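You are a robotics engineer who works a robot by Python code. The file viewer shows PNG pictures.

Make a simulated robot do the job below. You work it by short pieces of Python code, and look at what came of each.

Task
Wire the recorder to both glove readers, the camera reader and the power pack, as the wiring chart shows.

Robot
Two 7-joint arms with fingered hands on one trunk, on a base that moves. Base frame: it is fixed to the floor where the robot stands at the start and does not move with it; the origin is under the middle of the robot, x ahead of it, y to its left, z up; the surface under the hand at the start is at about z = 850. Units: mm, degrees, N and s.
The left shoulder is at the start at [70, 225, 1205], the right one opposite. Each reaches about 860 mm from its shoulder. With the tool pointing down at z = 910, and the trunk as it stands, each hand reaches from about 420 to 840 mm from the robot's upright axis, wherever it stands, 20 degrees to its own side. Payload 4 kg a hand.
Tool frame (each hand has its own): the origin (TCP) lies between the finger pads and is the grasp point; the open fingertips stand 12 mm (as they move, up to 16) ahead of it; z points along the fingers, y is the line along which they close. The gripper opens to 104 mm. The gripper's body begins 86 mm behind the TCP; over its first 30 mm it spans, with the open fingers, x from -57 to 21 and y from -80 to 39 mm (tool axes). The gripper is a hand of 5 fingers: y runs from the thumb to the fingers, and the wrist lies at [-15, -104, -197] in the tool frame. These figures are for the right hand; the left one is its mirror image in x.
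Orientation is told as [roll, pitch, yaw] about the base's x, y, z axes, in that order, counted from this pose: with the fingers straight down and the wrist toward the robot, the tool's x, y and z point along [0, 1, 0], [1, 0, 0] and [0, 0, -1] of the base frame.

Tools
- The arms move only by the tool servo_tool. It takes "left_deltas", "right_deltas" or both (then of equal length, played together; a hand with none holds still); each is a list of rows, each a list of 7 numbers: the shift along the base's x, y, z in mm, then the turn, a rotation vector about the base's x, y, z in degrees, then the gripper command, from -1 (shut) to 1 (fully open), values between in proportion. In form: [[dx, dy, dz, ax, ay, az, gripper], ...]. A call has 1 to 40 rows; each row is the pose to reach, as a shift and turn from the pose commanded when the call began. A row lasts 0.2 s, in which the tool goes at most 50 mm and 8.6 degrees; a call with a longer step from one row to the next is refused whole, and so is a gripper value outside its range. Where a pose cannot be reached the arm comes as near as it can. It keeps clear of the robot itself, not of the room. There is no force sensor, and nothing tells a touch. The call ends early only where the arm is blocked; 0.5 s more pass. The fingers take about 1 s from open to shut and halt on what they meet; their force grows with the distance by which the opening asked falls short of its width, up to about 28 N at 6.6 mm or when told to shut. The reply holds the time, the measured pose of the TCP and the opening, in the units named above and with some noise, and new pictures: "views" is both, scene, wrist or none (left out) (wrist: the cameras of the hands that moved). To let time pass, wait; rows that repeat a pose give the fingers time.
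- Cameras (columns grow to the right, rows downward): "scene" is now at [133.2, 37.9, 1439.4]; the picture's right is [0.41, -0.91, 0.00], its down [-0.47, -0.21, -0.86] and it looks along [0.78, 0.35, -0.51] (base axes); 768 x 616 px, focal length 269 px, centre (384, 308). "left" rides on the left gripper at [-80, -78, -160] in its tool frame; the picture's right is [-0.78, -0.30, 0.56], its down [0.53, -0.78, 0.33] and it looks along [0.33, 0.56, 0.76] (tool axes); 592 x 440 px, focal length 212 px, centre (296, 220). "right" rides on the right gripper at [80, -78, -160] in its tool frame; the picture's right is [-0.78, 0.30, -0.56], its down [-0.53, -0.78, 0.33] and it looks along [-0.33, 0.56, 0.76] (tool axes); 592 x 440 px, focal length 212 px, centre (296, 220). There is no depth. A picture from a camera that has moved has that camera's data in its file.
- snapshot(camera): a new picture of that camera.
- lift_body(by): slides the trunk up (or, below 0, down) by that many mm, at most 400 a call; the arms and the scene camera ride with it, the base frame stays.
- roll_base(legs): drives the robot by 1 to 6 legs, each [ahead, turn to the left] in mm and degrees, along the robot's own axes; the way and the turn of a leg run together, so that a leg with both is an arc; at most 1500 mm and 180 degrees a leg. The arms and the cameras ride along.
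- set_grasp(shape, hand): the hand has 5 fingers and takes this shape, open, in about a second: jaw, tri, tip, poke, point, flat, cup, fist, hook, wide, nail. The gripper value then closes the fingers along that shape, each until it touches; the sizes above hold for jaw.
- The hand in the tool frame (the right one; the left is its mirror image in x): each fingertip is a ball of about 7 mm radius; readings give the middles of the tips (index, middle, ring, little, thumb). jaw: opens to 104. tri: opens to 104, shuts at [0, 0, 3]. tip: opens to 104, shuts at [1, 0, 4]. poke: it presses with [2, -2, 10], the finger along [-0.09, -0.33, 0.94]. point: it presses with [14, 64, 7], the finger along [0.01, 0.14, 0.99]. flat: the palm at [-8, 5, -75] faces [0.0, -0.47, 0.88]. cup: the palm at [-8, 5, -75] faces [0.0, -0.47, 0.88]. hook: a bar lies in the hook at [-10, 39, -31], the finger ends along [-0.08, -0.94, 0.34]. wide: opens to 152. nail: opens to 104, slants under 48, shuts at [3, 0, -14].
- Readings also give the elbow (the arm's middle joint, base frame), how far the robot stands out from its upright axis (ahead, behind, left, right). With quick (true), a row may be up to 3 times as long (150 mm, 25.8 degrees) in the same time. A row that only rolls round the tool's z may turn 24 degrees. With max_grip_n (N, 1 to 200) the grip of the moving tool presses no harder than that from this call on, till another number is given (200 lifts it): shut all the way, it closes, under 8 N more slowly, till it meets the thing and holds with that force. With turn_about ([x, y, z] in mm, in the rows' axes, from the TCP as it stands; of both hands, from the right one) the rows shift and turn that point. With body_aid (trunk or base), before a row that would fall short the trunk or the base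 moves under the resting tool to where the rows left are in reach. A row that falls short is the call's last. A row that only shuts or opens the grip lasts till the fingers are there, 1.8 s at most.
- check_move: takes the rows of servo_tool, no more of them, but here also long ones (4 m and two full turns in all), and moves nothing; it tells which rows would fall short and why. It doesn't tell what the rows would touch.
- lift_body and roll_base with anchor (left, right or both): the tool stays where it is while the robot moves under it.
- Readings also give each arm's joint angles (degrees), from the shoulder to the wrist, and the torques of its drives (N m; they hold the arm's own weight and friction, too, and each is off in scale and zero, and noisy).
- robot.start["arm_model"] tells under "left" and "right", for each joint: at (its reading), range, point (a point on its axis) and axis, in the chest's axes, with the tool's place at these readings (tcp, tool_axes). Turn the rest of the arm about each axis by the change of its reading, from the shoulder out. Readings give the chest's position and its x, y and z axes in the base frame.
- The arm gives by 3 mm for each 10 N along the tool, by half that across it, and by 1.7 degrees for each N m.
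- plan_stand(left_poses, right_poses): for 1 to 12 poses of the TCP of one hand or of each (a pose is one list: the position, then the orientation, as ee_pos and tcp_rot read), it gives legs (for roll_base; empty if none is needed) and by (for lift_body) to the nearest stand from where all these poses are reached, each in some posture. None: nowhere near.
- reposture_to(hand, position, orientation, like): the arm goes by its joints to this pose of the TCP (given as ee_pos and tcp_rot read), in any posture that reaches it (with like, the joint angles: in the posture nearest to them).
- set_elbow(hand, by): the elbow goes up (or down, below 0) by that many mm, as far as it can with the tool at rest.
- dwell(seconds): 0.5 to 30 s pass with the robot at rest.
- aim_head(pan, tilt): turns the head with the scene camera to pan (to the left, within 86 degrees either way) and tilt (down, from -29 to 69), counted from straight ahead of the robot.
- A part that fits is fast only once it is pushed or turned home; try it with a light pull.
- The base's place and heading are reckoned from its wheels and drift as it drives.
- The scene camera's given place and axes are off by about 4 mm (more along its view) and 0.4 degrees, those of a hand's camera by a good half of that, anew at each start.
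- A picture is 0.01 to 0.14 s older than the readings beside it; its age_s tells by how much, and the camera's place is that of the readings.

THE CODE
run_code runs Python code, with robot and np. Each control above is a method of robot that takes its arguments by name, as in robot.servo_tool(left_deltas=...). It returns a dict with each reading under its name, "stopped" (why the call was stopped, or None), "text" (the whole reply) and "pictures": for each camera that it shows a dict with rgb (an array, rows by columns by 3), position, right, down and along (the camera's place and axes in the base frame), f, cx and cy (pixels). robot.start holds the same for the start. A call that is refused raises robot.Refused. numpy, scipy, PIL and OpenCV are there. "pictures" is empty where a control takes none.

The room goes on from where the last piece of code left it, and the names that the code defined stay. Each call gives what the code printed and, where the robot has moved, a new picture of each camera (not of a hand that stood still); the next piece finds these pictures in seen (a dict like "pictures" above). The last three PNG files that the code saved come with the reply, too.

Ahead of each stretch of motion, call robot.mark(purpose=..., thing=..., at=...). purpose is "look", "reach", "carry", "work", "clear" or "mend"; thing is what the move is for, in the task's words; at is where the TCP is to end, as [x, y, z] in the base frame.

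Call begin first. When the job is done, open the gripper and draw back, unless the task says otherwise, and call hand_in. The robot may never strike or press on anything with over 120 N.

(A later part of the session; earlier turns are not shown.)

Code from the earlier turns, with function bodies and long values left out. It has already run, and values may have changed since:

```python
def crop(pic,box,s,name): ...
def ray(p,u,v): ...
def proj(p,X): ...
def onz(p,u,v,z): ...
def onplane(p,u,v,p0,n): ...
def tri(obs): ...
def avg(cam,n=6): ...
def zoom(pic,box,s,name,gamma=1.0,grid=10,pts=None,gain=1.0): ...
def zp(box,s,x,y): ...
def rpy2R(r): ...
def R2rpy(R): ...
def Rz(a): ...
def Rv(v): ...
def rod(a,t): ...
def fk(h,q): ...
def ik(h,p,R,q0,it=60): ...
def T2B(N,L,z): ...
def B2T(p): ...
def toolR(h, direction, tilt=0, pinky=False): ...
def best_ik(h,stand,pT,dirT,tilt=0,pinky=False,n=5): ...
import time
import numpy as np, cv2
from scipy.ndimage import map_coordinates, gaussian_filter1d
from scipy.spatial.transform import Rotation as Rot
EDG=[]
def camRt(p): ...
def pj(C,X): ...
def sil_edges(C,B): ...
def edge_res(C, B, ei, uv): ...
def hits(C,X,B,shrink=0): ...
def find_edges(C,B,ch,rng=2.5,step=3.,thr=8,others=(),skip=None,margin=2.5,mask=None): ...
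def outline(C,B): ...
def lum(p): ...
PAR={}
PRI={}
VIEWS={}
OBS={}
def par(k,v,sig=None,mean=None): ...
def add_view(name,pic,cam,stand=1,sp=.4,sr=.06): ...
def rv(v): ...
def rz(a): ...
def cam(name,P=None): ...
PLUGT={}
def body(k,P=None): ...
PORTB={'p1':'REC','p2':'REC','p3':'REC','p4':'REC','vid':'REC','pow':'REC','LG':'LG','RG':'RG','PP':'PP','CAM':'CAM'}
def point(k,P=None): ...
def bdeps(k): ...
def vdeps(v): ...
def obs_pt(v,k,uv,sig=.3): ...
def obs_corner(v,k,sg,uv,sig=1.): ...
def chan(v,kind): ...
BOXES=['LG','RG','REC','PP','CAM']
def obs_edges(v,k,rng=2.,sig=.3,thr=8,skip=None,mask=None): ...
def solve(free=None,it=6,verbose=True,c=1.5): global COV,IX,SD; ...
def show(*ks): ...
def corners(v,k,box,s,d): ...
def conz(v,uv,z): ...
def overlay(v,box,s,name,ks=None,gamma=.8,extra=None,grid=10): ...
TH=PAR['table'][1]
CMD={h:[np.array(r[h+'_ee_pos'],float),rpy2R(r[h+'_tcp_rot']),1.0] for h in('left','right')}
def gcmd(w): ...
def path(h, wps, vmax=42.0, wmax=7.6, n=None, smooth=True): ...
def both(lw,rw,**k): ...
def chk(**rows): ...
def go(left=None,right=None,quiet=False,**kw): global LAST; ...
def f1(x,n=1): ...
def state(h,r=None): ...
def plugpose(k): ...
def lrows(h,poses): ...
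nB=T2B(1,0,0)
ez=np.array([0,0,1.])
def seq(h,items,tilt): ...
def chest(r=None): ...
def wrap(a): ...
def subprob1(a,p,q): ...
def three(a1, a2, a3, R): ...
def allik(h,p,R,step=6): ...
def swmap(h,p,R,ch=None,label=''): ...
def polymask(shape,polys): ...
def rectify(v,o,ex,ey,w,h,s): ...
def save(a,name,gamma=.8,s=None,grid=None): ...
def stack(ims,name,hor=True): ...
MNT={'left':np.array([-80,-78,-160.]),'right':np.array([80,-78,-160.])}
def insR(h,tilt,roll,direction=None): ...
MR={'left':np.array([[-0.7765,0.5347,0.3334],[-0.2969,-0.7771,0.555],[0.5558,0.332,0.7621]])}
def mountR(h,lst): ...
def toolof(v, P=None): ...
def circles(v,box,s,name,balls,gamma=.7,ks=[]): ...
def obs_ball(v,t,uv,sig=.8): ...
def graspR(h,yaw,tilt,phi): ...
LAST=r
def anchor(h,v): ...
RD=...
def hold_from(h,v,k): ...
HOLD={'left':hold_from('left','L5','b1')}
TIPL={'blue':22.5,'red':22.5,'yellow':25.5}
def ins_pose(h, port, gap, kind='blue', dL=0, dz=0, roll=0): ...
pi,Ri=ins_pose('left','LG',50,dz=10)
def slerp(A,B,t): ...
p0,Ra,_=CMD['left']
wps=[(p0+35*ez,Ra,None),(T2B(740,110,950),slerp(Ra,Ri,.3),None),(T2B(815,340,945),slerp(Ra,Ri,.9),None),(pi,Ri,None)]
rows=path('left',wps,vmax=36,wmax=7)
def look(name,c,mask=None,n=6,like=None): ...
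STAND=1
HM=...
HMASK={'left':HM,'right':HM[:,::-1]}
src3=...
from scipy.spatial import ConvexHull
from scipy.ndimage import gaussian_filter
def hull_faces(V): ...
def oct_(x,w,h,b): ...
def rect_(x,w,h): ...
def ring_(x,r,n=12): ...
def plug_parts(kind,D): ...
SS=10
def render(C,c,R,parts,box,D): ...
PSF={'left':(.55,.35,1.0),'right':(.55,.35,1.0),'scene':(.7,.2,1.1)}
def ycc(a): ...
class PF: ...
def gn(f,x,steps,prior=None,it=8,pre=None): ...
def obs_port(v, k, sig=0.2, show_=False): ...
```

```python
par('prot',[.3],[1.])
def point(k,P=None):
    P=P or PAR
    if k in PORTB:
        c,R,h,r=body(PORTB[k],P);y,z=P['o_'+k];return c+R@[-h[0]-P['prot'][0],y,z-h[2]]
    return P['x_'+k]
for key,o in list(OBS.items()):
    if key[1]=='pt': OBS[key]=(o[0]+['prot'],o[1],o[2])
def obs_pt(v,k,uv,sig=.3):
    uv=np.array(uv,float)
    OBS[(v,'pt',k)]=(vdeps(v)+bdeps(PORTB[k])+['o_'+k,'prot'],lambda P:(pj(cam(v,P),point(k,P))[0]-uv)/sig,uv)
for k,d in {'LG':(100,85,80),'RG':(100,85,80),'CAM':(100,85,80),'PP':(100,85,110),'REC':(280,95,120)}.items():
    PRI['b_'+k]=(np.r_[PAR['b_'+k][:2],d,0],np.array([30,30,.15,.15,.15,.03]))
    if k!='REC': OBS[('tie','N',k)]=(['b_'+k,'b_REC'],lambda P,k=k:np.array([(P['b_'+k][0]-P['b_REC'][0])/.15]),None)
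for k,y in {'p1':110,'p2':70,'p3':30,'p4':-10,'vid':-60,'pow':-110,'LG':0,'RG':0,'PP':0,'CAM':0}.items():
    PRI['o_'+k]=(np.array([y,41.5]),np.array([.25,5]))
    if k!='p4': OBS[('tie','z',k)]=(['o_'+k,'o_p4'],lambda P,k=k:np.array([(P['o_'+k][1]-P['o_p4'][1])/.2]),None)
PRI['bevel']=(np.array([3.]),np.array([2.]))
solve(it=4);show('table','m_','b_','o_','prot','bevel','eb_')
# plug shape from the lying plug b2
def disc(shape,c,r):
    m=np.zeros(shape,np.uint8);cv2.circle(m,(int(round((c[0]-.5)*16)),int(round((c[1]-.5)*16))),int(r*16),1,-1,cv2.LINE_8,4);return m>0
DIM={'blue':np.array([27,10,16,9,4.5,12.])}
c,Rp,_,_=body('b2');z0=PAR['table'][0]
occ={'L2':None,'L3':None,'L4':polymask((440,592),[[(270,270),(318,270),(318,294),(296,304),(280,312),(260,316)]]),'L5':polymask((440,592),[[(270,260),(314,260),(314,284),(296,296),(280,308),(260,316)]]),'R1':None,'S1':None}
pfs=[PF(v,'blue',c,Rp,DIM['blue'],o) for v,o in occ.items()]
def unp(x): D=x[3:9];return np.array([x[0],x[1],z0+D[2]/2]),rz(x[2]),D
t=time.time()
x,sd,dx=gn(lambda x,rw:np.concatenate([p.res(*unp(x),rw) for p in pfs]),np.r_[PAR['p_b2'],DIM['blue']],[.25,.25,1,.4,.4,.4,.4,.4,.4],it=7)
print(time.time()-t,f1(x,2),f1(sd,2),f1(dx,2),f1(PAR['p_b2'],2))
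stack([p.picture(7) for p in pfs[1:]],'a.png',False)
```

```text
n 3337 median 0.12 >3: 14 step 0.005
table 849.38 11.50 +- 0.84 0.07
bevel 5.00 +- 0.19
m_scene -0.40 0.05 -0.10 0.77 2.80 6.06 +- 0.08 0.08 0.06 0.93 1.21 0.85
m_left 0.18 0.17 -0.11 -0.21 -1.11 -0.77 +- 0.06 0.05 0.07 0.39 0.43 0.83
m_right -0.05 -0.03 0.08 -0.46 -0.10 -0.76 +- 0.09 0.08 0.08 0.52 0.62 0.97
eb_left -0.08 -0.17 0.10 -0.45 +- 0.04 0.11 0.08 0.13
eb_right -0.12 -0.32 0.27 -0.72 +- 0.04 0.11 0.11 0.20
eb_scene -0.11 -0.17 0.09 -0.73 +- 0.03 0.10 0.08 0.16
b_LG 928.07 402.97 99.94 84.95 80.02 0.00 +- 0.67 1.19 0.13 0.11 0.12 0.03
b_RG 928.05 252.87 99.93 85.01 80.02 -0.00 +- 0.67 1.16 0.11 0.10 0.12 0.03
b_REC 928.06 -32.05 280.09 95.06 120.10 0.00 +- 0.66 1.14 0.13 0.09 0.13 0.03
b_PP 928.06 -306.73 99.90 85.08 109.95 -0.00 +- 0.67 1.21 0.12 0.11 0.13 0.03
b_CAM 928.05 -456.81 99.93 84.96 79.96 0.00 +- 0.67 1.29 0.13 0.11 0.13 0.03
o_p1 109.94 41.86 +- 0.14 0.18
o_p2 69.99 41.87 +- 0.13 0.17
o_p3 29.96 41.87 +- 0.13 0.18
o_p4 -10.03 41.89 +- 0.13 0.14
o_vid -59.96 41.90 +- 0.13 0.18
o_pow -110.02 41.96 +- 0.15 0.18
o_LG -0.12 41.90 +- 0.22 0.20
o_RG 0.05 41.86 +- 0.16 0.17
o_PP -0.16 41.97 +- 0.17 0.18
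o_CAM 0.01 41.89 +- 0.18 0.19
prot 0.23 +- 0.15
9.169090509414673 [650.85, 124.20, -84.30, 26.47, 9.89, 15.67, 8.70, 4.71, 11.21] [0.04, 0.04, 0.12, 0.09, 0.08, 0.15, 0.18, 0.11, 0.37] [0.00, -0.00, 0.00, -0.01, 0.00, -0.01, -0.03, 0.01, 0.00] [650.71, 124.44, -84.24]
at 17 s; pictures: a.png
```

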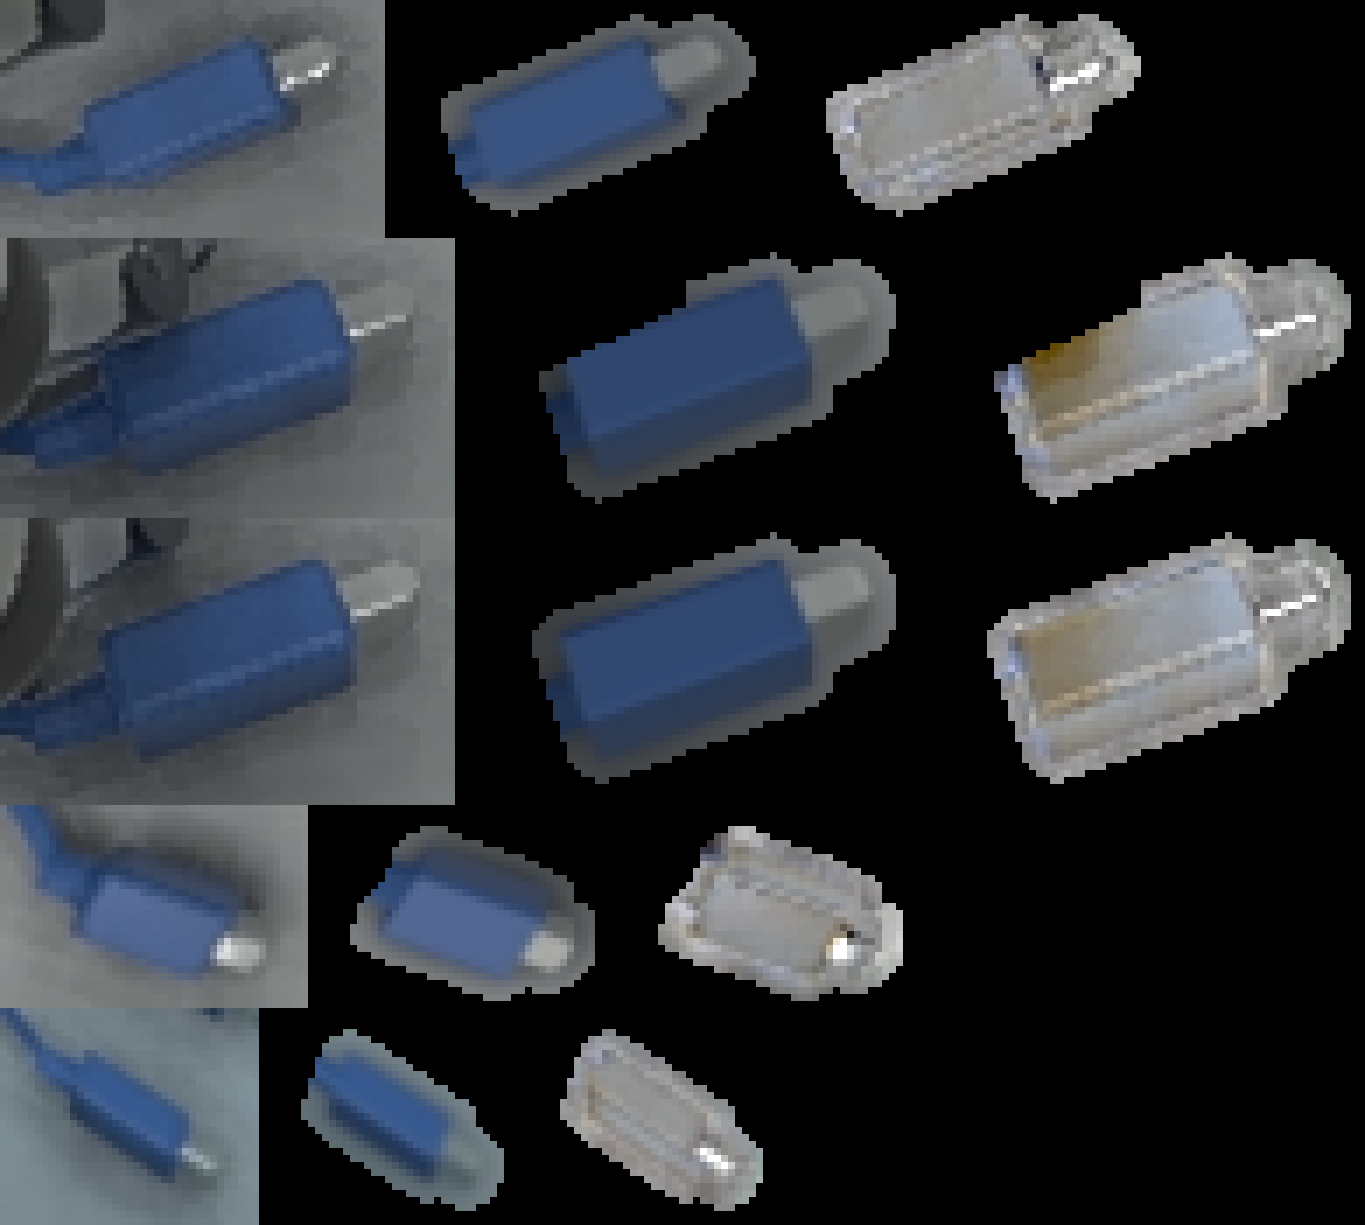

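```python
DIM['blue']=np.array([26.5,9.9,15.7,8.7,4.7,11.4]);DIM['red']=DIM['blue']
def handmasks(v):
    V=VIEWS[v];h=V['cam'];p,R=toolof(v);C=cam(v);ti,tt=[pj(C,p+R@t)[0] for t in V['tips'][[0,4]]];s=1 if h=='left' else -1
    Q=lambda c,l:[(c[0]+s*a,c[1]+b) for a,b in l];sh=(440,592)
    occ=disc(sh,tt+[0,.3],9.6)|polymask(sh,[Q(tt,[(0,-8),(-8,-6),(-14,-3),(-23,-1),(-27,-8),(-45,-20),(-45,40),(8,40),(8,0)])])
    lb=disc(sh,ti,10.5)|polymask(sh,[Q(ti,[(6,-8),(-8,-25),(-25,-10),(-8,8)])])|disc(sh,tt,12)
    return occ,lb
def fit_held(h,kind,vh,others={},c0=None,sig=(2,2,2),sr=8,it=8,name='a.png',pin=True):
    p,R=toolof(vh);ch,Rh=c0 or HOLD[h];D=DIM[kind];c=p+R@ch;Rp=R@Rh
    tips=VIEWS[vh]['tips'][[0,4]]@R.T+p
    pfs=[PF(vh,kind,c,Rp,D,*handmasks(vh))]+[PF(v,kind,c,Rp,D,*m) for v,m in others.items()]
    un=lambda x:(c+Rp@x[:3],Rp@rv(x[3:]),D)
    def prior(x):
        cc,RR,_=un(x);m=RR.T@(tips.mean(0)-cc)
        return np.r_[x[:3]/sig,x[3:]/sr,m[1]/(.7 if pin else 1e3)]
    def pre(x,k):
        if k in(2,4):
            for q in pfs: q.setup(*un(x))
    x,sd,dx=gn(lambda x,rw:np.concatenate([q.res(*un(x),rw) for q in pfs]),np.zeros(6),[.3,.3,.4,2,2,1.2],prior,it,pre)
    cc,RR,_=un(x);print('x',f1(x,2),'sd',f1(sd,2),'last',f1(dx,2))
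    print(' tips in plug frame',f1((tips-cc)@RR),'plug in tool',f1(R.T@(cc-p)))
    if name: stack([q.picture(7 if q.I.shape[2]>35 else 12) for q in pfs],name,False)
    return cc,RR,(R.T@(cc-p),R.T@RR)
def rel_port(h,kind,port,cc,RR):
    Rb=body(PORTB[port])[1];D=DIM[kind];tip=cc+RR[:,0]*(D[0]/2+D[3]);d=Rb.T@(tip-point(port))
    Rw=Rb@Rv([(-90 if h=='left' else 90)*(kind!='white'),0,0]);a=Rb.T@Rot.from_matrix(RR@Rw.T).as_rotvec(degrees=True)
    print(f' tip rel. {port}: N,L,z',f1(d,2),'turn about N,L,z',f1(a,1));return d,a
cc,RR,H1=fit_held('left','blue','L6',name=None);rel_port('left','blue','LG',cc,RR)
sh=(616,768);oc=polymask(sh,[[(300,360),(319,362),(319,367),(317,370),(312,370),(310,378),(300,380)]]);lb=polymask(sh,[[(300,355),(330,355),(330,366),(323,368),(311,382),(300,382)]])
cc,RR,H2=fit_held('left','blue','L6',{'S6':(oc,lb)},c0=H1);rel_port('left','blue','LG',cc,RR)
```

```text
x [0.45, -0.68, 1.05, 2.62, -0.85, -5.65] sd [0.13, 0.32, 0.54, 1.15, 0.96, 0.58] last [0.04, 0.12, -0.20, -0.11, 0.03, -0.04]
 tips in plug frame [2.2, 11.0, 3.2, 2.1, -8.7, 1.4] plug in tool [0.4, -1.1, 3.7]
 tip rel. LG: N,L,z [-50.46, 3.77, 9.59] turn about N,L,z [2.6, -5.8, 1.2]
x [0.07, 0.12, 0.15, 0.84, -0.38, -0.91] sd [0.10, 0.20, 0.37, 1.04, 0.87, 0.53] last [0.01, 0.02, -0.01, 0.00, -0.08, -0.07]
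 tips in plug frame [1.9, 10.9, 2.9, 2.2, -8.8, 1.4] plug in tool [0.2, -1.0, 3.6]
 tip rel. LG: N,L,z [-50.42, 4.05, 9.83] turn about N,L,z [3.4, -6.7, 1.6]
at 17 s; pictures: a.png
```

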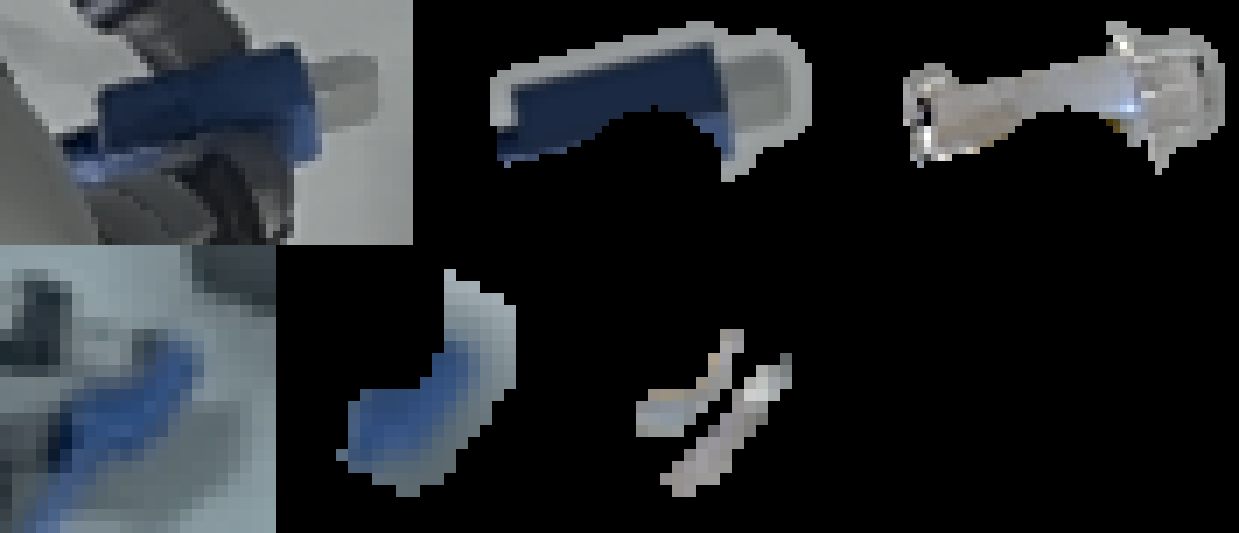

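```python
def handmasks(v,rad=8.3):
    V=VIEWS[v];h=V['cam'];p,R=toolof(v);C=cam(v);ti,tt=[pj(C,p+R@t)[0] for t in V['tips'][[0,4]]];s=1 if h=='left' else -1
    Q=lambda c,l:[(round(c[0]+s*a-.5),round(c[1]+b-.5)) for a,b in l];sh=(440,592)
    occ=disc(sh,tt+[0,.3],rad)|polymask(sh,[Q(tt,[(0,-8),(-8,-6),(-14,-3),(-23,-1),(-27,-8),(-45,-20),(-45,40),(7,40),(7,0)])])
    lb=disc(sh,ti,9)|polymask(sh,[Q(ti,[(6,-8),(-8,-25),(-25,-10),(-8,8)])])|disc(sh,tt,rad+1)
    return occ,lb
cc,RR,H2=fit_held('left','blue','L6',{'S6':(oc,lb)},c0=H2);rel_port('left','blue','LG',cc,RR)
HOLD['left']=H2;TIPL['blue']=TIPL['red']=DIM['blue'][0]/2+DIM['blue'][3]
KN=np.array([[-6,39,-27],[11,39,-27],[28,34,-30],[43,26,-40],[11,39,-68],[28,36,-68],[-11,35,-68],[45,26,-75],[0,17,4]],float)
def clear(h,p,R):
    K=KN*([1,1,1] if h=='left' else [-1,1,1]);print(' knuckles over table',f1((K@R.T+p)[:,2]-PAR['table'][0]),'camera',f1(B2T(p+R@MNT[h])))
pi,Ri=ins_pose('left','LG',6);clear('left',pi,Ri)
```

```text
x [0.00, -0.02, 0.07, -0.25, -0.13, -0.18] sd [0.08, 0.19, 0.36, 0.82, 0.72, 0.46] last [-0.00, -0.00, 0.01, 0.03, 0.03, 0.02]
 tips in plug frame [1.9, 10.9, 2.9, 2.2, -8.8, 1.3] plug in tool [0.2, -1.0, 3.6]
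 tip rel. LG: N,L,z [-50.44, 4.17, 9.93] turn about N,L,z [3.1, -6.9, 1.7]
 knuckles over table [5.3, 6.5, 13.0, 23.1, 11.2, 15.4, 13.6, 27.3, 24.0] camera [903.3, 578.5, 980.7]
at 17 s; pictures: a.png
```

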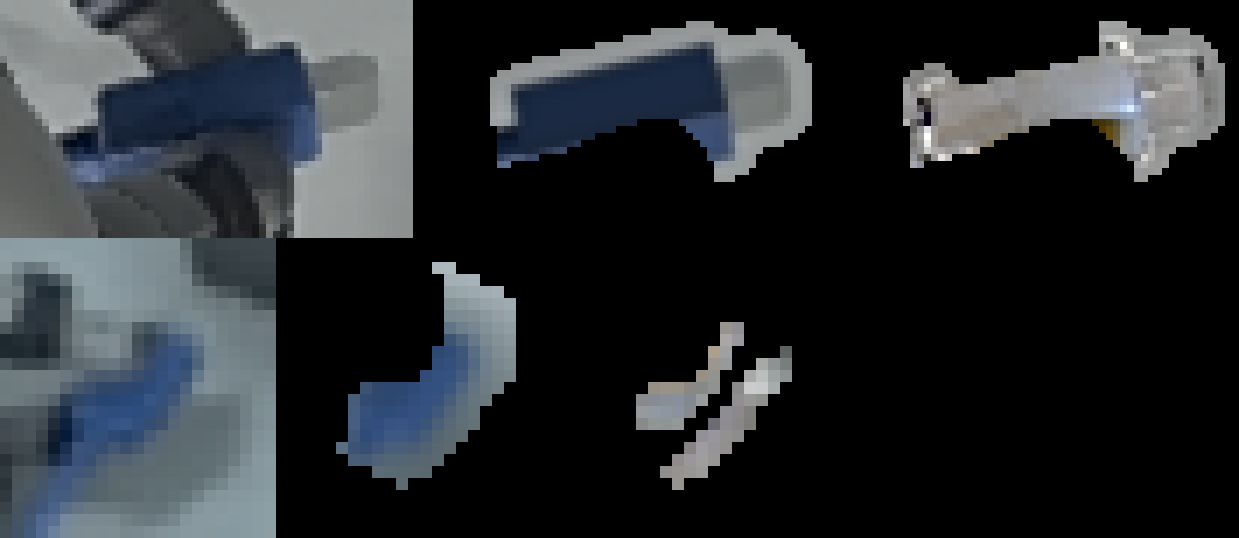

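```python
anchor('left','L6')
robot.mark(purpose='carry',thing='blue lead to the left glove reader',at=pi.tolist())
rows=path('left',[(pi-14*nB+1*ez,Ri,None),(pi,Ri,None)],vmax=16,wmax=4)
go(left=rows)
def refit_view(v,ks=BOXES,free=None,ports=[]):
    for it in range(3):
        for k in ks: obs_edges(v,k,2.5 if it==0 else 1.5,thr=8 if k not in PLUGT else 5)
        if it==2:
            for k in ports: obs_port(v,k,show_=True)
        solve(free=free or ['v_'+v],it=2,verbose=it==2)
    show('v_'+v)
look('L7','left',like='L6');look('S7','scene',like='S6',mask=polymask((616,768),[[(0,330),(260,315),(300,335),(340,350),(340,372),(326,400),(0,450)]]))
refit_view('L7',BOXES[:3]);refit_view('S7')
print(f1(B2T(toolof('L7')[0]-CMD['left'][0]),2))
cc,RR,H3=fit_held('left','blue','L7',name='c.png');rel_port('left','blue','LG',cc,RR)
overlay('L7',(270,200,370,300),10,'a.png',ks=BOXES);overlay('S7',(300,335,360,385),18,'b.png',ks=BOXES)
```

```text
anchor shift [-1.31, 3.02, -2.98] [-0.07, -0.18, 0.23]
left t 18.3 pos [800.3, 574.8, 892.8] T [899.2, 402.9, 892.8] rot [33.2, 82.5, 162.8] dev(T) [0.6, -2.5, 2.1] [-0.3, -0.1, -0.1] gap 10.5
   q [57.2, 60.5, -70.7, 49.7, 133.7, -69.9, 90.3] tq [16.52, 6.63, 5.73, 0.53, 0.39, 0.05, 0.13] tips [-1.6, 9.7, 3.5] [-1.7, -9.9, 2.5] chest z 1205.6
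n 29 median 0.32 >3: 0 step 0.081
v_L7 0.08 0.00 -0.06 1.31 -1.30 0.03 +- 0.05 0.09 0.06 0.66 0.43 0.39
n 229 median 0.1 >3: 0 step 0.0
v_S7 0.01 0.01 -0.01 -0.11 -0.08 0.10 +- 0.03 0.04 0.03 0.41 0.46 0.42
[3.43, -4.95, 2.03]
x [-0.19, -0.19, 0.25, -0.82, -1.13, 5.30] sd [0.07, 0.36, 0.64, 0.89, 0.83, 0.60] last [0.00, -0.11, 0.09, -0.08, -0.08, 0.36]
 tips in plug frame [1.5, 10.8, 1.5, 1.6, -8.8, 0.8] plug in tool [0.3, -1.2, 3.3]
 tip rel. LG: N,L,z [-2.86, -4.33, 0.18] turn about N,L,z [-0.9, 5.4, 1.0]
at 19 s; pictures: scene, left, c.png, a.png, b.png
```

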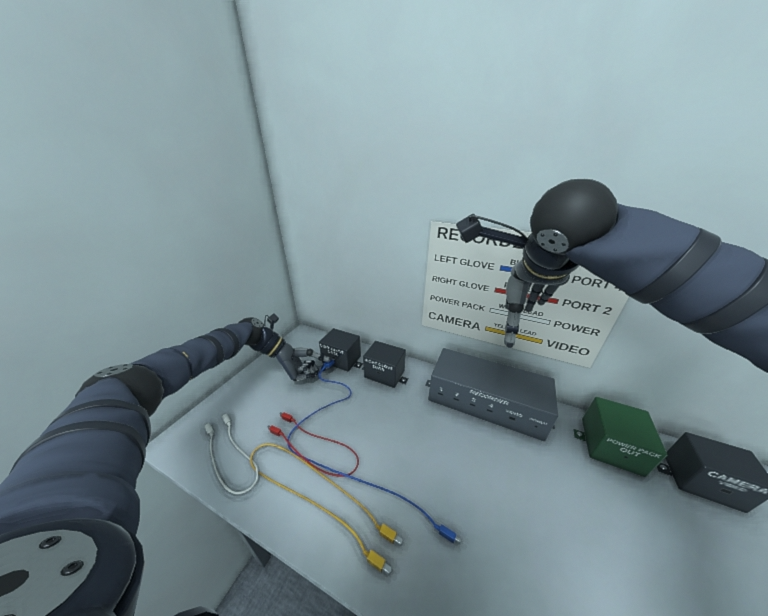

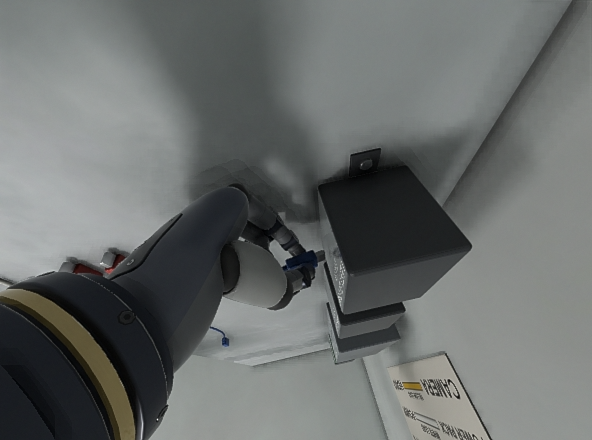

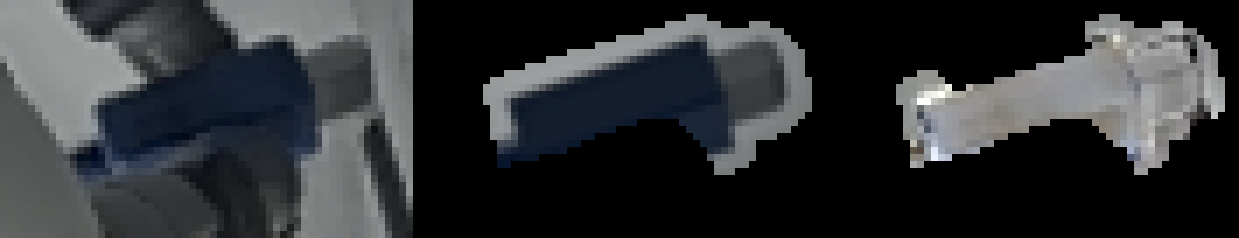

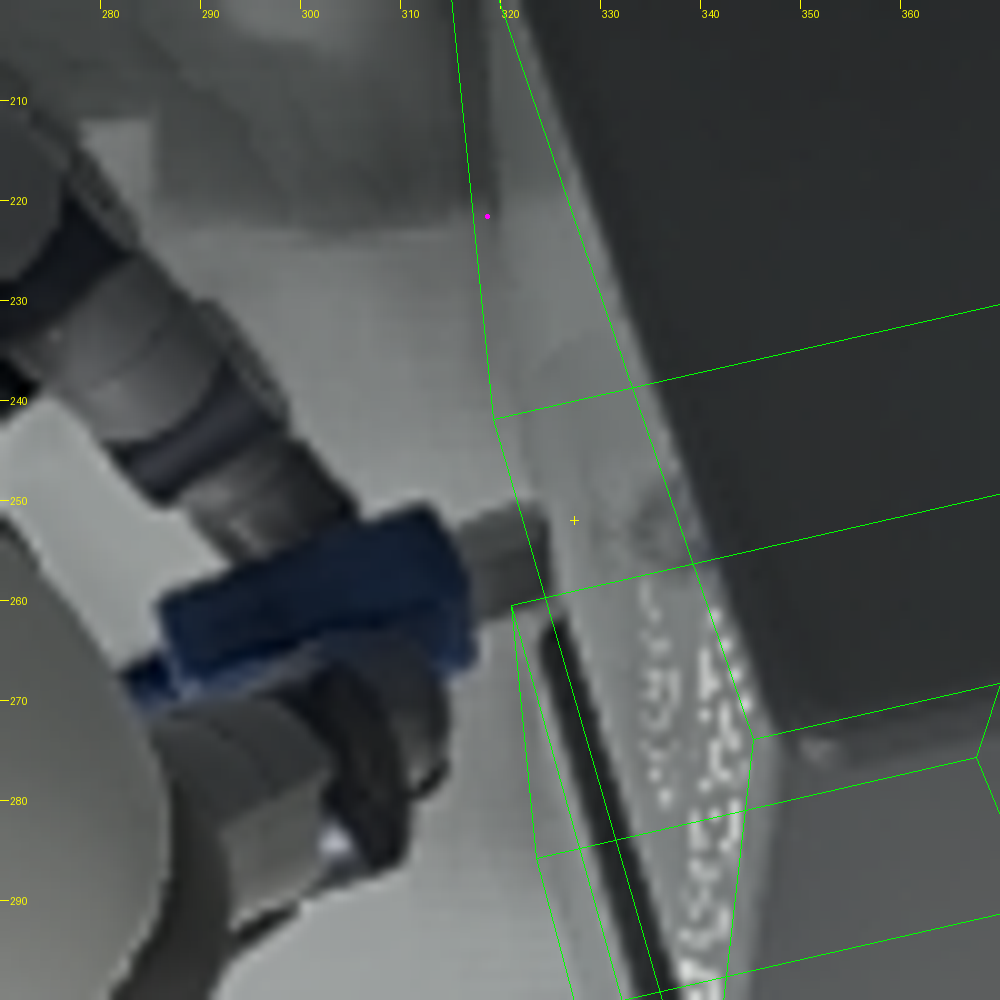

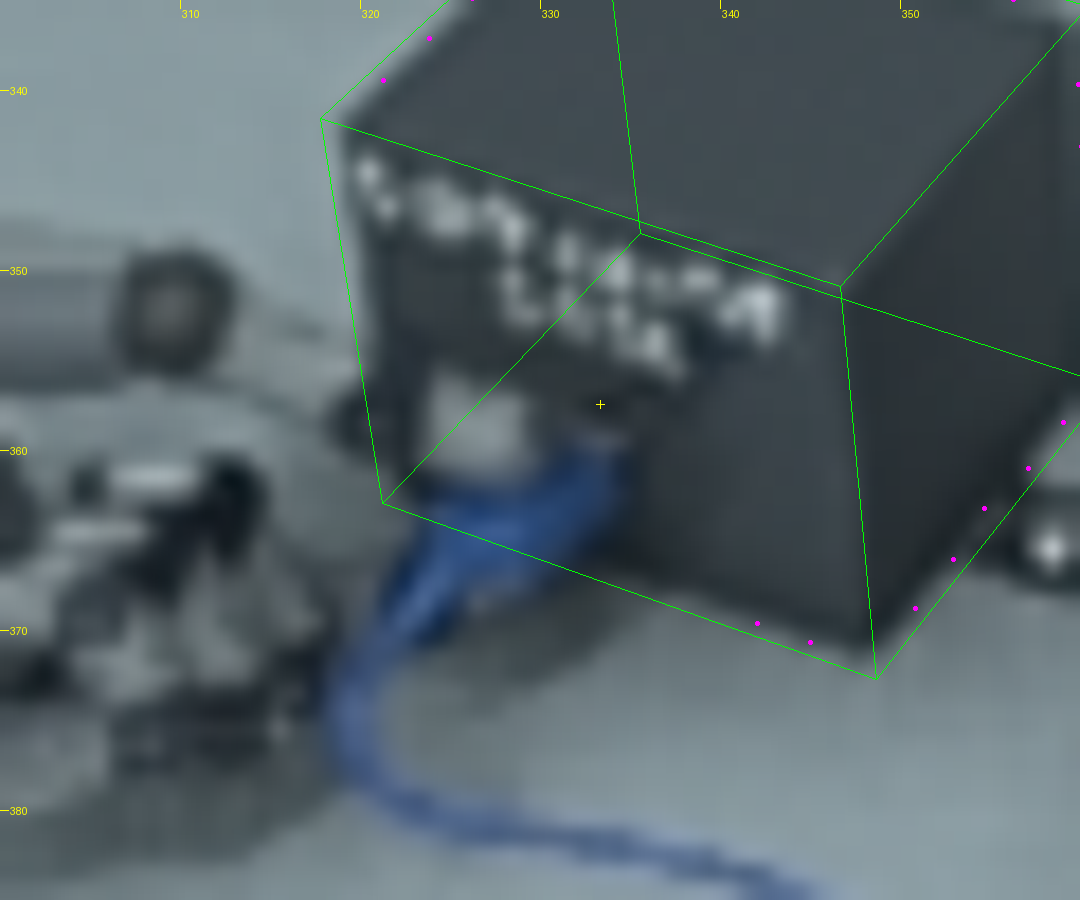

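```python
PAR['v_L7'][:]=0
for k in BOXES: OBS.pop(('L7','e',k),None)
print(f1(B2T(toolof('L7')[0]-CMD['left'][0]),2))
for k in BOXES[:3]: print(obs_edges('L7',k,3.5))
overlay('L7',(300,140,490,375),5,'a.png',ks=BOXES[:3],gamma=.7)
```

```text
[2.56, -3.54, 2.24]
42
0
10
at 19 s; pictures: a.png
```

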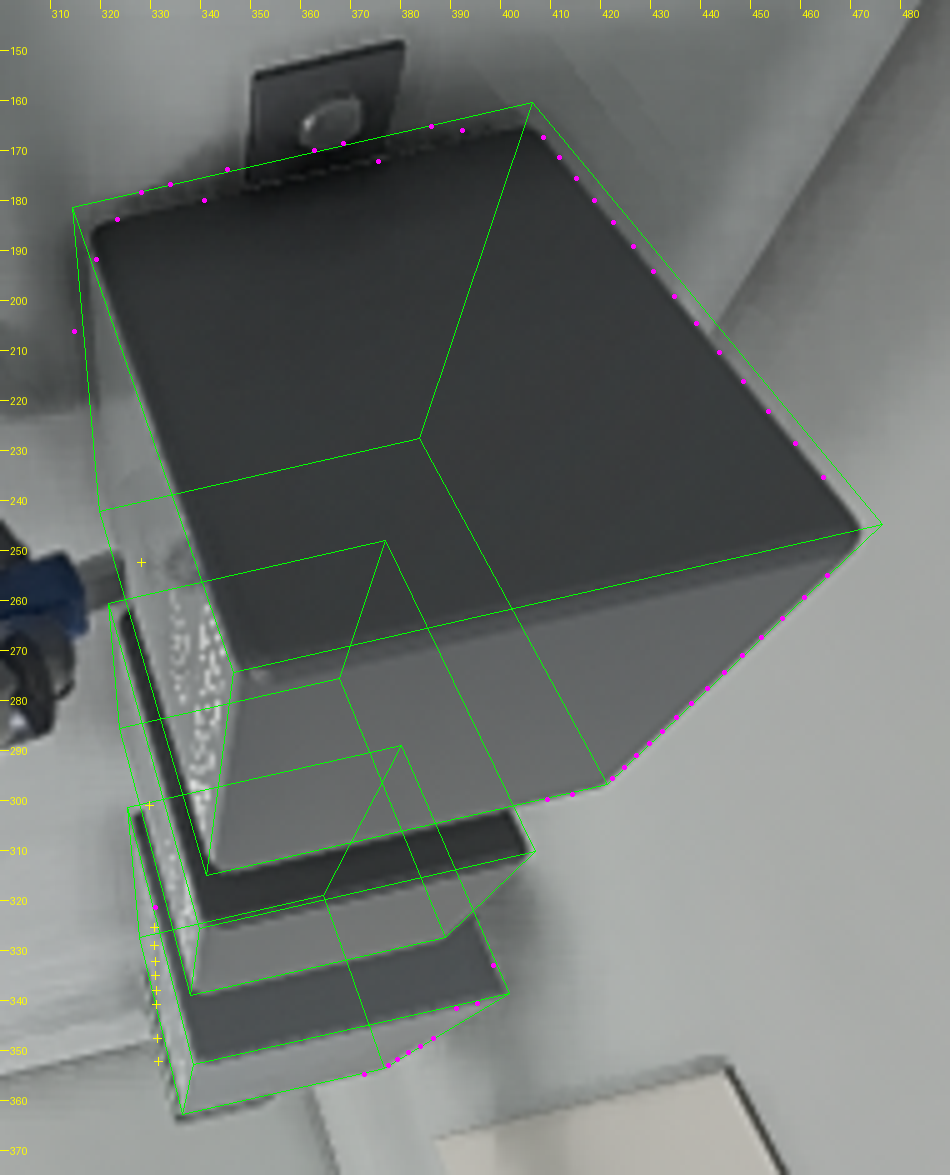

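```python
src4=r'''
# chamfered box: 24 border lines
CE=[]
for i,(a,b,f0,f1_) in enumerate(EDG):
    for fa,fb in((f0,f1_),(f1_,f0)):
        ins=np.zeros(3);ins[fb[0]]=fb[1];nf=np.zeros(3);nf[fa[0]]=fa[1];nc=(nf+ins)/2**.5;al=(b-a)/2
        CE.append((a,b,ins,al,nf,nc,i))
CA=np.array([e[0] for e in CE]);CB=np.array([e[1] for e in CE]);CI=np.array([e[2] for e in CE]);CL=np.array([e[3] for e in CE])
def clines(B):
    c,R,h,r=B;return (CA*h-CI*r+CL*r)@R.T+c,(CB*h-CI*r-CL*r)@R.T+c
def cres(C,B,ei,uv):
    A,Bb=clines(B);A=A[ei];Bb=Bb[ei];Rc,t,f,cx,cy=C
    n=np.cross(A-t,Bb-t);n/=np.linalg.norm(n,axis=1)[:,None];nc=n@Rc
    d=np.c_[(uv[:,0]-cx)/f,(uv[:,1]-cy)/f,np.ones(len(uv))]
    return f*(d*nc).sum(1)/np.linalg.norm(nc[:,:2],axis=1),-np.sign(n@(B[0]-t))
def cfind(C,B,ch,rng,thr,others,mask):
    c,R,h,r=B;H,W=ch.shape;A,Bb=clines(B);o=R.T@(C[1]-c);E=[];U=[];SIL=[];ST=[]
    for i,e in enumerate(CE):
        d=o-R.T@(A[i]-c);vf=d@e[4]>0;vc=d@e[5]>0
        if not(vf or vc): continue
        sil=vf!=vc
        (pa,pb),z=pj(C,np.array([A[i],Bb[i]]))
        if z.min()<20: continue
        Ln=np.linalg.norm(pb-pa)
        if Ln<7: continue
        n=int(min((Ln-5)//3+1,14));s=np.linspace(2.5/Ln,1-2.5/Ln,n) if n>1 else np.array([.5])
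        X=A[i]+s[:,None]*(Bb[i]-A[i]);p,z=pj(C,X);tg=(pb-pa)/Ln;nr=np.array([-tg[1],tg[0]])
        if nr@(pa-pj(C,c)[0])<0:nr=-nr
        ok=(p[:,0]>6)&(p[:,0]<W-6)&(p[:,1]>6)&(p[:,1]<H-6)
        if not sil: ok&=np.abs(cres(C,B,np.full(n,i^1),p)[0])>3.2
        behind=np.zeros(n,bool)
        for O in others:
            hh=hits(C,X,O,-3)
            if np.linalg.norm(O[0]-C[1])<np.linalg.norm(c-C[1]): ok&=~hh
            else: behind|=hh
        rg=rng if sil else min(rng,1.5);off=np.arange(-rg-1.5,rg+1.51,.25)
        for q,bh in zip(p[ok],behind[ok]):
            if mask is not None and mask[int(q[1]),int(q[0])]: continue
            g=q[None,None]+off[:,None,None]*nr+np.array([-1,-.5,0,.5,1])[None,:,None]*tg
            pr=map_coordinates(ch,[g[...,1]-.5,g[...,0]-.5],order=3,prefilter=False,mode='nearest').mean(1)
            d=gaussian_filter1d(pr,1.5,order=1)*4
            if bh or not sil: d=np.abs(d)
            k=6+np.argmax(d[6:-6])
            if d[k]<thr or d[k]<d[k-1] or d[k]<d[k+1]: continue
            x=off[k]+.25*.5*(d[k-1]-d[k+1])/(d[k-1]-2*d[k]+d[k+1]-1e-9)
            E.append(i);U.append(q+x*nr);SIL.append(sil and not bh);ST.append(d[k])
    return np.array(E,int),np.array(U).reshape(-1,2),np.array(SIL),np.array(ST)
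_obs_edges_plug=globals().get('_obs_edges_plug',obs_edges)
def obs_edges(v,k,rng=2.,sig=.3,thr=8,skip=None,mask=None):
    if k in PLUGT: return _obs_edges_plug(v,k,rng,sig,thr,skip,mask)
    C=cam(v);mask=VIEWS[v].get('mask') if mask is None else mask
    E,U,sil,st=cfind(C,body(k),chan(v,'dark'),rng,thr,[body(o) for o in BOXES if o!=k],mask)
    OBS.pop((v,'e',k),None)
    if len(E)<2: return 0
    bk='eb_'+VIEWS[v]['cam'];low=(CA[E,2]<0)&(CB[E,2]<0);sg=cres(C,body(k),E,U)[1]
    w=np.where(low,.4,1.)*np.where(sil,1,.6)/sig/np.sqrt(np.maximum(1,np.bincount(E)[E]/4))
    OBS[(v,'e',k)]=(vdeps(v)+bdeps(k)+[bk],lambda P:(cres(cam(v,P),body(k,P),E,U)[0]*sg-sil*(P[bk][0]+low*P[bk][2]))*w,U)
    return len(E)
_outline=globals().get('_outline',outline)
def outline(C,B):
    if B[2].max()<30: return _outline(C,B)
    c,R,h,r=B;A,Bb=clines(B);o=R.T@(C[1]-c);out=[]
    for i,e in enumerate(CE):
        d=o-R.T@(A[i]-c)
        if d@e[4]>0 or d@e[5]>0:
            p,z=pj(C,np.array([A[i],Bb[i]]))
            if z.min()>20: out.append(p)
    return out
'''
open('cb.py','w').write(src4);exec(src4)
def rdiff(v):
    V=VIEWS[v];h=V['cam'];R,t=V['Rt'];return np.array(RD[v][0])-(t-R@MR[h].T@MNT[h])
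def set_prior(v,al=.5,sp=1.1):
    PRI['v_'+v]=(np.r_[0,0,0,al*rdiff(v)],np.array([.08]*3+[sp]*3))
for v in RD: set_prior(v)
VIEWS['S6']['mask']=polymask((616,768),[[(0,330),(260,320),(326,366),(326,400),(0,450)]])
PAR['bevel'][0]=2.7;PRI['bevel']=(np.array([2.5]),np.array([1.]));PAR['v_L7'][3:]=rdiff('L7')
for it in range(3):
    for v in VIEWS:
        for k in BOXES:
            if v in('L6','L7') and k in('PP','CAM'): continue
            obs_edges(v,k,2.5 if (v=='L7' and it<2) else 1.5)
    solve(it=2)
obs_port('L6','LG',show_=True);solve(it=2)
show('table','m_','b_REC','b_LG','o_LG','o_p4','prot','bevel','eb_')
for v in RD: print(v,'reading-given',f1(rdiff(v)),'fitted',f1(PAR['v_'+v][3:]),f1(PAR['v_'+v][:3],2),'+-',f1(SD['v_'+v][3:]))
overlay('L7',(300,140,490,375),5,'a.png',ks=BOXES[:3],gamma=.7)
```

```text
n 4062 median 0.14 >3: 22 step 0.222
n 4083 median 0.14 >3: 26 step 0.013
n 4081 median 0.14 >3: 22 step 0.005
L6 LG [0.01, -0.00] [0.06, 0.13] [-40.4, 28.2]
n 4081 median 0.14 >3: 22 step 0.001
table 849.99 11.41 +- 0.63 0.05
bevel 2.77 +- 0.08
m_scene -0.44 0.13 -0.05 0.22 1.74 5.10 +- 0.08 0.06 0.05 0.81 1.11 0.72
m_left 0.21 0.21 -0.03 -0.35 -1.38 -1.14 +- 0.04 0.04 0.05 0.35 0.35 0.68
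m_right -0.11 -0.04 0.15 -0.21 -0.22 -1.31 +- 0.09 0.07 0.07 0.50 0.60 0.85
eb_left -0.23 -0.15 0.09 -0.45 +- 0.03 0.11 0.07 0.13
eb_right -0.30 -0.30 0.32 -0.74 +- 0.04 0.11 0.11 0.20
eb_scene -0.22 -0.16 0.12 -0.70 +- 0.03 0.10 0.07 0.16
b_LG 927.75 404.44 99.99 84.95 79.99 -0.00 +- 0.53 0.87 0.13 0.10 0.12 0.03
b_REC 927.79 -31.02 280.10 95.06 120.07 0.01 +- 0.52 0.84 0.12 0.09 0.12 0.03
o_p4 -10.06 41.93 +- 0.13 0.13
o_LG -0.09 41.93 +- 0.22 0.19
prot 0.30 +- 0.14
L0 reading-given [-0.2, 0.7, 2.8] fitted [0.6, 0.5, 1.5] [-0.01, -0.05, -0.02] +- [0.7, 0.8, 0.7]
R0 reading-given [0.4, -0.9, 0.3] fitted [-0.1, -1.0, 0.0] [0.05, 0.01, 0.01] +- [0.8, 0.8, 0.8]
L1 reading-given [0.5, 0.1, 0.5] fitted [0.6, 0.1, 0.4] [0.01, -0.01, -0.00] +- [0.7, 0.7, 0.6]
R1 reading-given [-0.2, -0.4, 0.3] fitted [-1.3, -0.5, 0.2] [-0.04, 0.04, -0.03] +- [0.7, 0.6, 0.7]
L2 reading-given [-2.4, -0.4, -0.6] fitted [-0.8, -0.6, -0.2] [0.02, 0.00, 0.02] +- [0.5, 0.5, 0.5]
L3 reading-given [-2.4, -0.5, -0.5] fitted [-1.0, -0.7, -0.7] [0.02, -0.03, 0.03] +- [0.5, 0.5, 0.5]
L4 reading-given [-0.4, 0.6, 2.3] fitted [-0.1, 1.0, 1.2] [-0.05, -0.01, -0.03] +- [0.5, 0.4, 0.5]
L5 reading-given [-0.7, 0.7, 1.0] fitted [-0.3, 0.5, 0.7] [0.01, 0.02, 0.02] +- [0.5, 0.4, 0.5]
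L6 reading-given [-0.1, -0.7, 2.3] fitted [-0.2, 0.1, 1.4] [-0.00, -0.03, -0.02] +- [0.6, 0.7, 0.5]
L7 reading-given [-2.2, 0.6, -0.1] fitted [-1.4, 0.7, -0.3] [0.01, -0.04, 0.05] +- [0.6, 0.7, 0.5]
at 19 s; pictures: a.png
```

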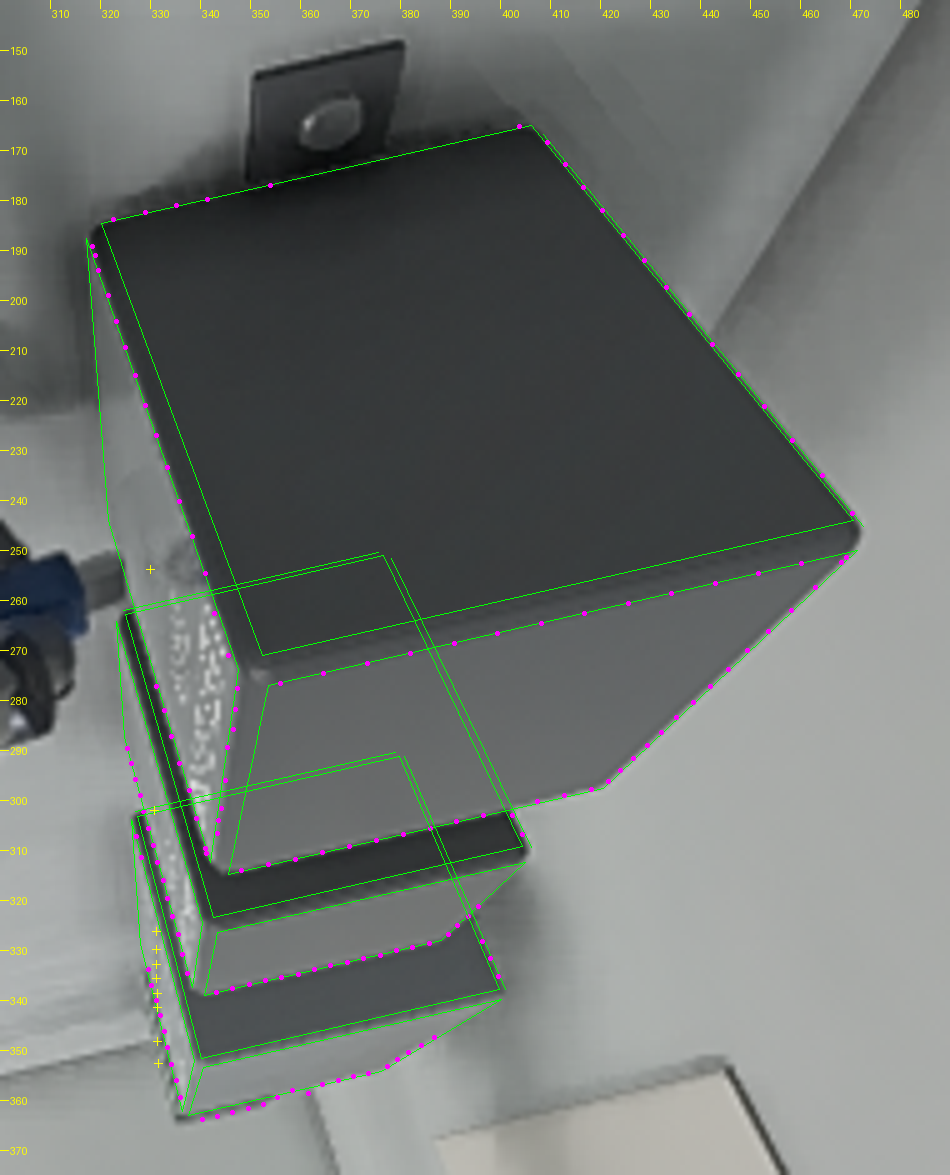

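```python
TH=PAR['table'][1];nB=T2B(1,0,0);lB=T2B(0,1,0)
print(f1(B2T(toolof('L7')[0]-CMD['left'][0]),2))
cc,RR,H3=fit_held('left','blue','L7',c0=H3,name=None);rel_port('left','blue','LG',cc,RR)
oc7=polymask(sh,[[(310,345),(331,345),(331,359),(329,361),(323,362),(321,366),(310,372)]]);lb7=np.ones(sh,bool)
cc,RR,H4=fit_held('left','blue','L7',{'S7':(oc7,lb7)},c0=H3,name='a.png');rel_port('left','blue','LG',cc,RR)
cc6,RR6,H2=fit_held('left','blue','L6',{'S6':(oc,lb)},c0=H2,name=None);rel_port('left','blue','LG',cc6,RR6)
stack([zoom(VIEWS[v]['pic'],(255,200,335,295),6,None,.7) for v in('L5','L6','L7')],'b.png')
```

```text
[1.54, -2.54, 1.91]
x [0.06, -0.28, 0.77, 0.28, -0.69, 0.70] sd [0.07, 0.25, 0.43, 0.81, 0.75, 0.46] last [0.00, 0.01, -0.01, 0.06, -0.06, -0.02]
 tips in plug frame [1.6, 11.1, 0.7, 1.4, -8.5, 0.1] plug in tool [-0.2, -1.4, 2.6]
 tip rel. LG: N,L,z [-5.00, -0.79, -0.58] turn about N,L,z [-0.7, 6.0, 1.9]
x [0.05, 0.36, -0.71, 0.18, -0.20, -0.10] sd [0.07, 0.17, 0.31, 0.83, 0.67, 0.40] last [0.00, 0.01, -0.03, 0.06, -0.01, -0.00]
 tips in plug frame [1.5, 10.7, 1.4, 1.4, -8.9, 0.8] plug in tool [0.1, -1.1, 3.2]
 tip rel. LG: N,L,z [-4.96, -1.42, -0.90] turn about N,L,z [-0.5, 6.0, 2.1]
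x [0.06, 0.31, 0.03, 0.03, 0.05, -0.09] sd [0.08, 0.18, 0.35, 0.82, 0.72, 0.45] last [-0.00, 0.00, -0.02, -0.02, 0.01, 0.02]
 tips in plug frame [1.8, 10.6, 2.8, 2.1, -9.1, 1.2] plug in tool [0.1, -0.7, 3.6]
 tip rel. LG: N,L,z [-50.68, 4.18, 9.95] turn about N,L,z [3.2, -7.0, 1.8]
at 19 s; pictures: a.png, b.png
```

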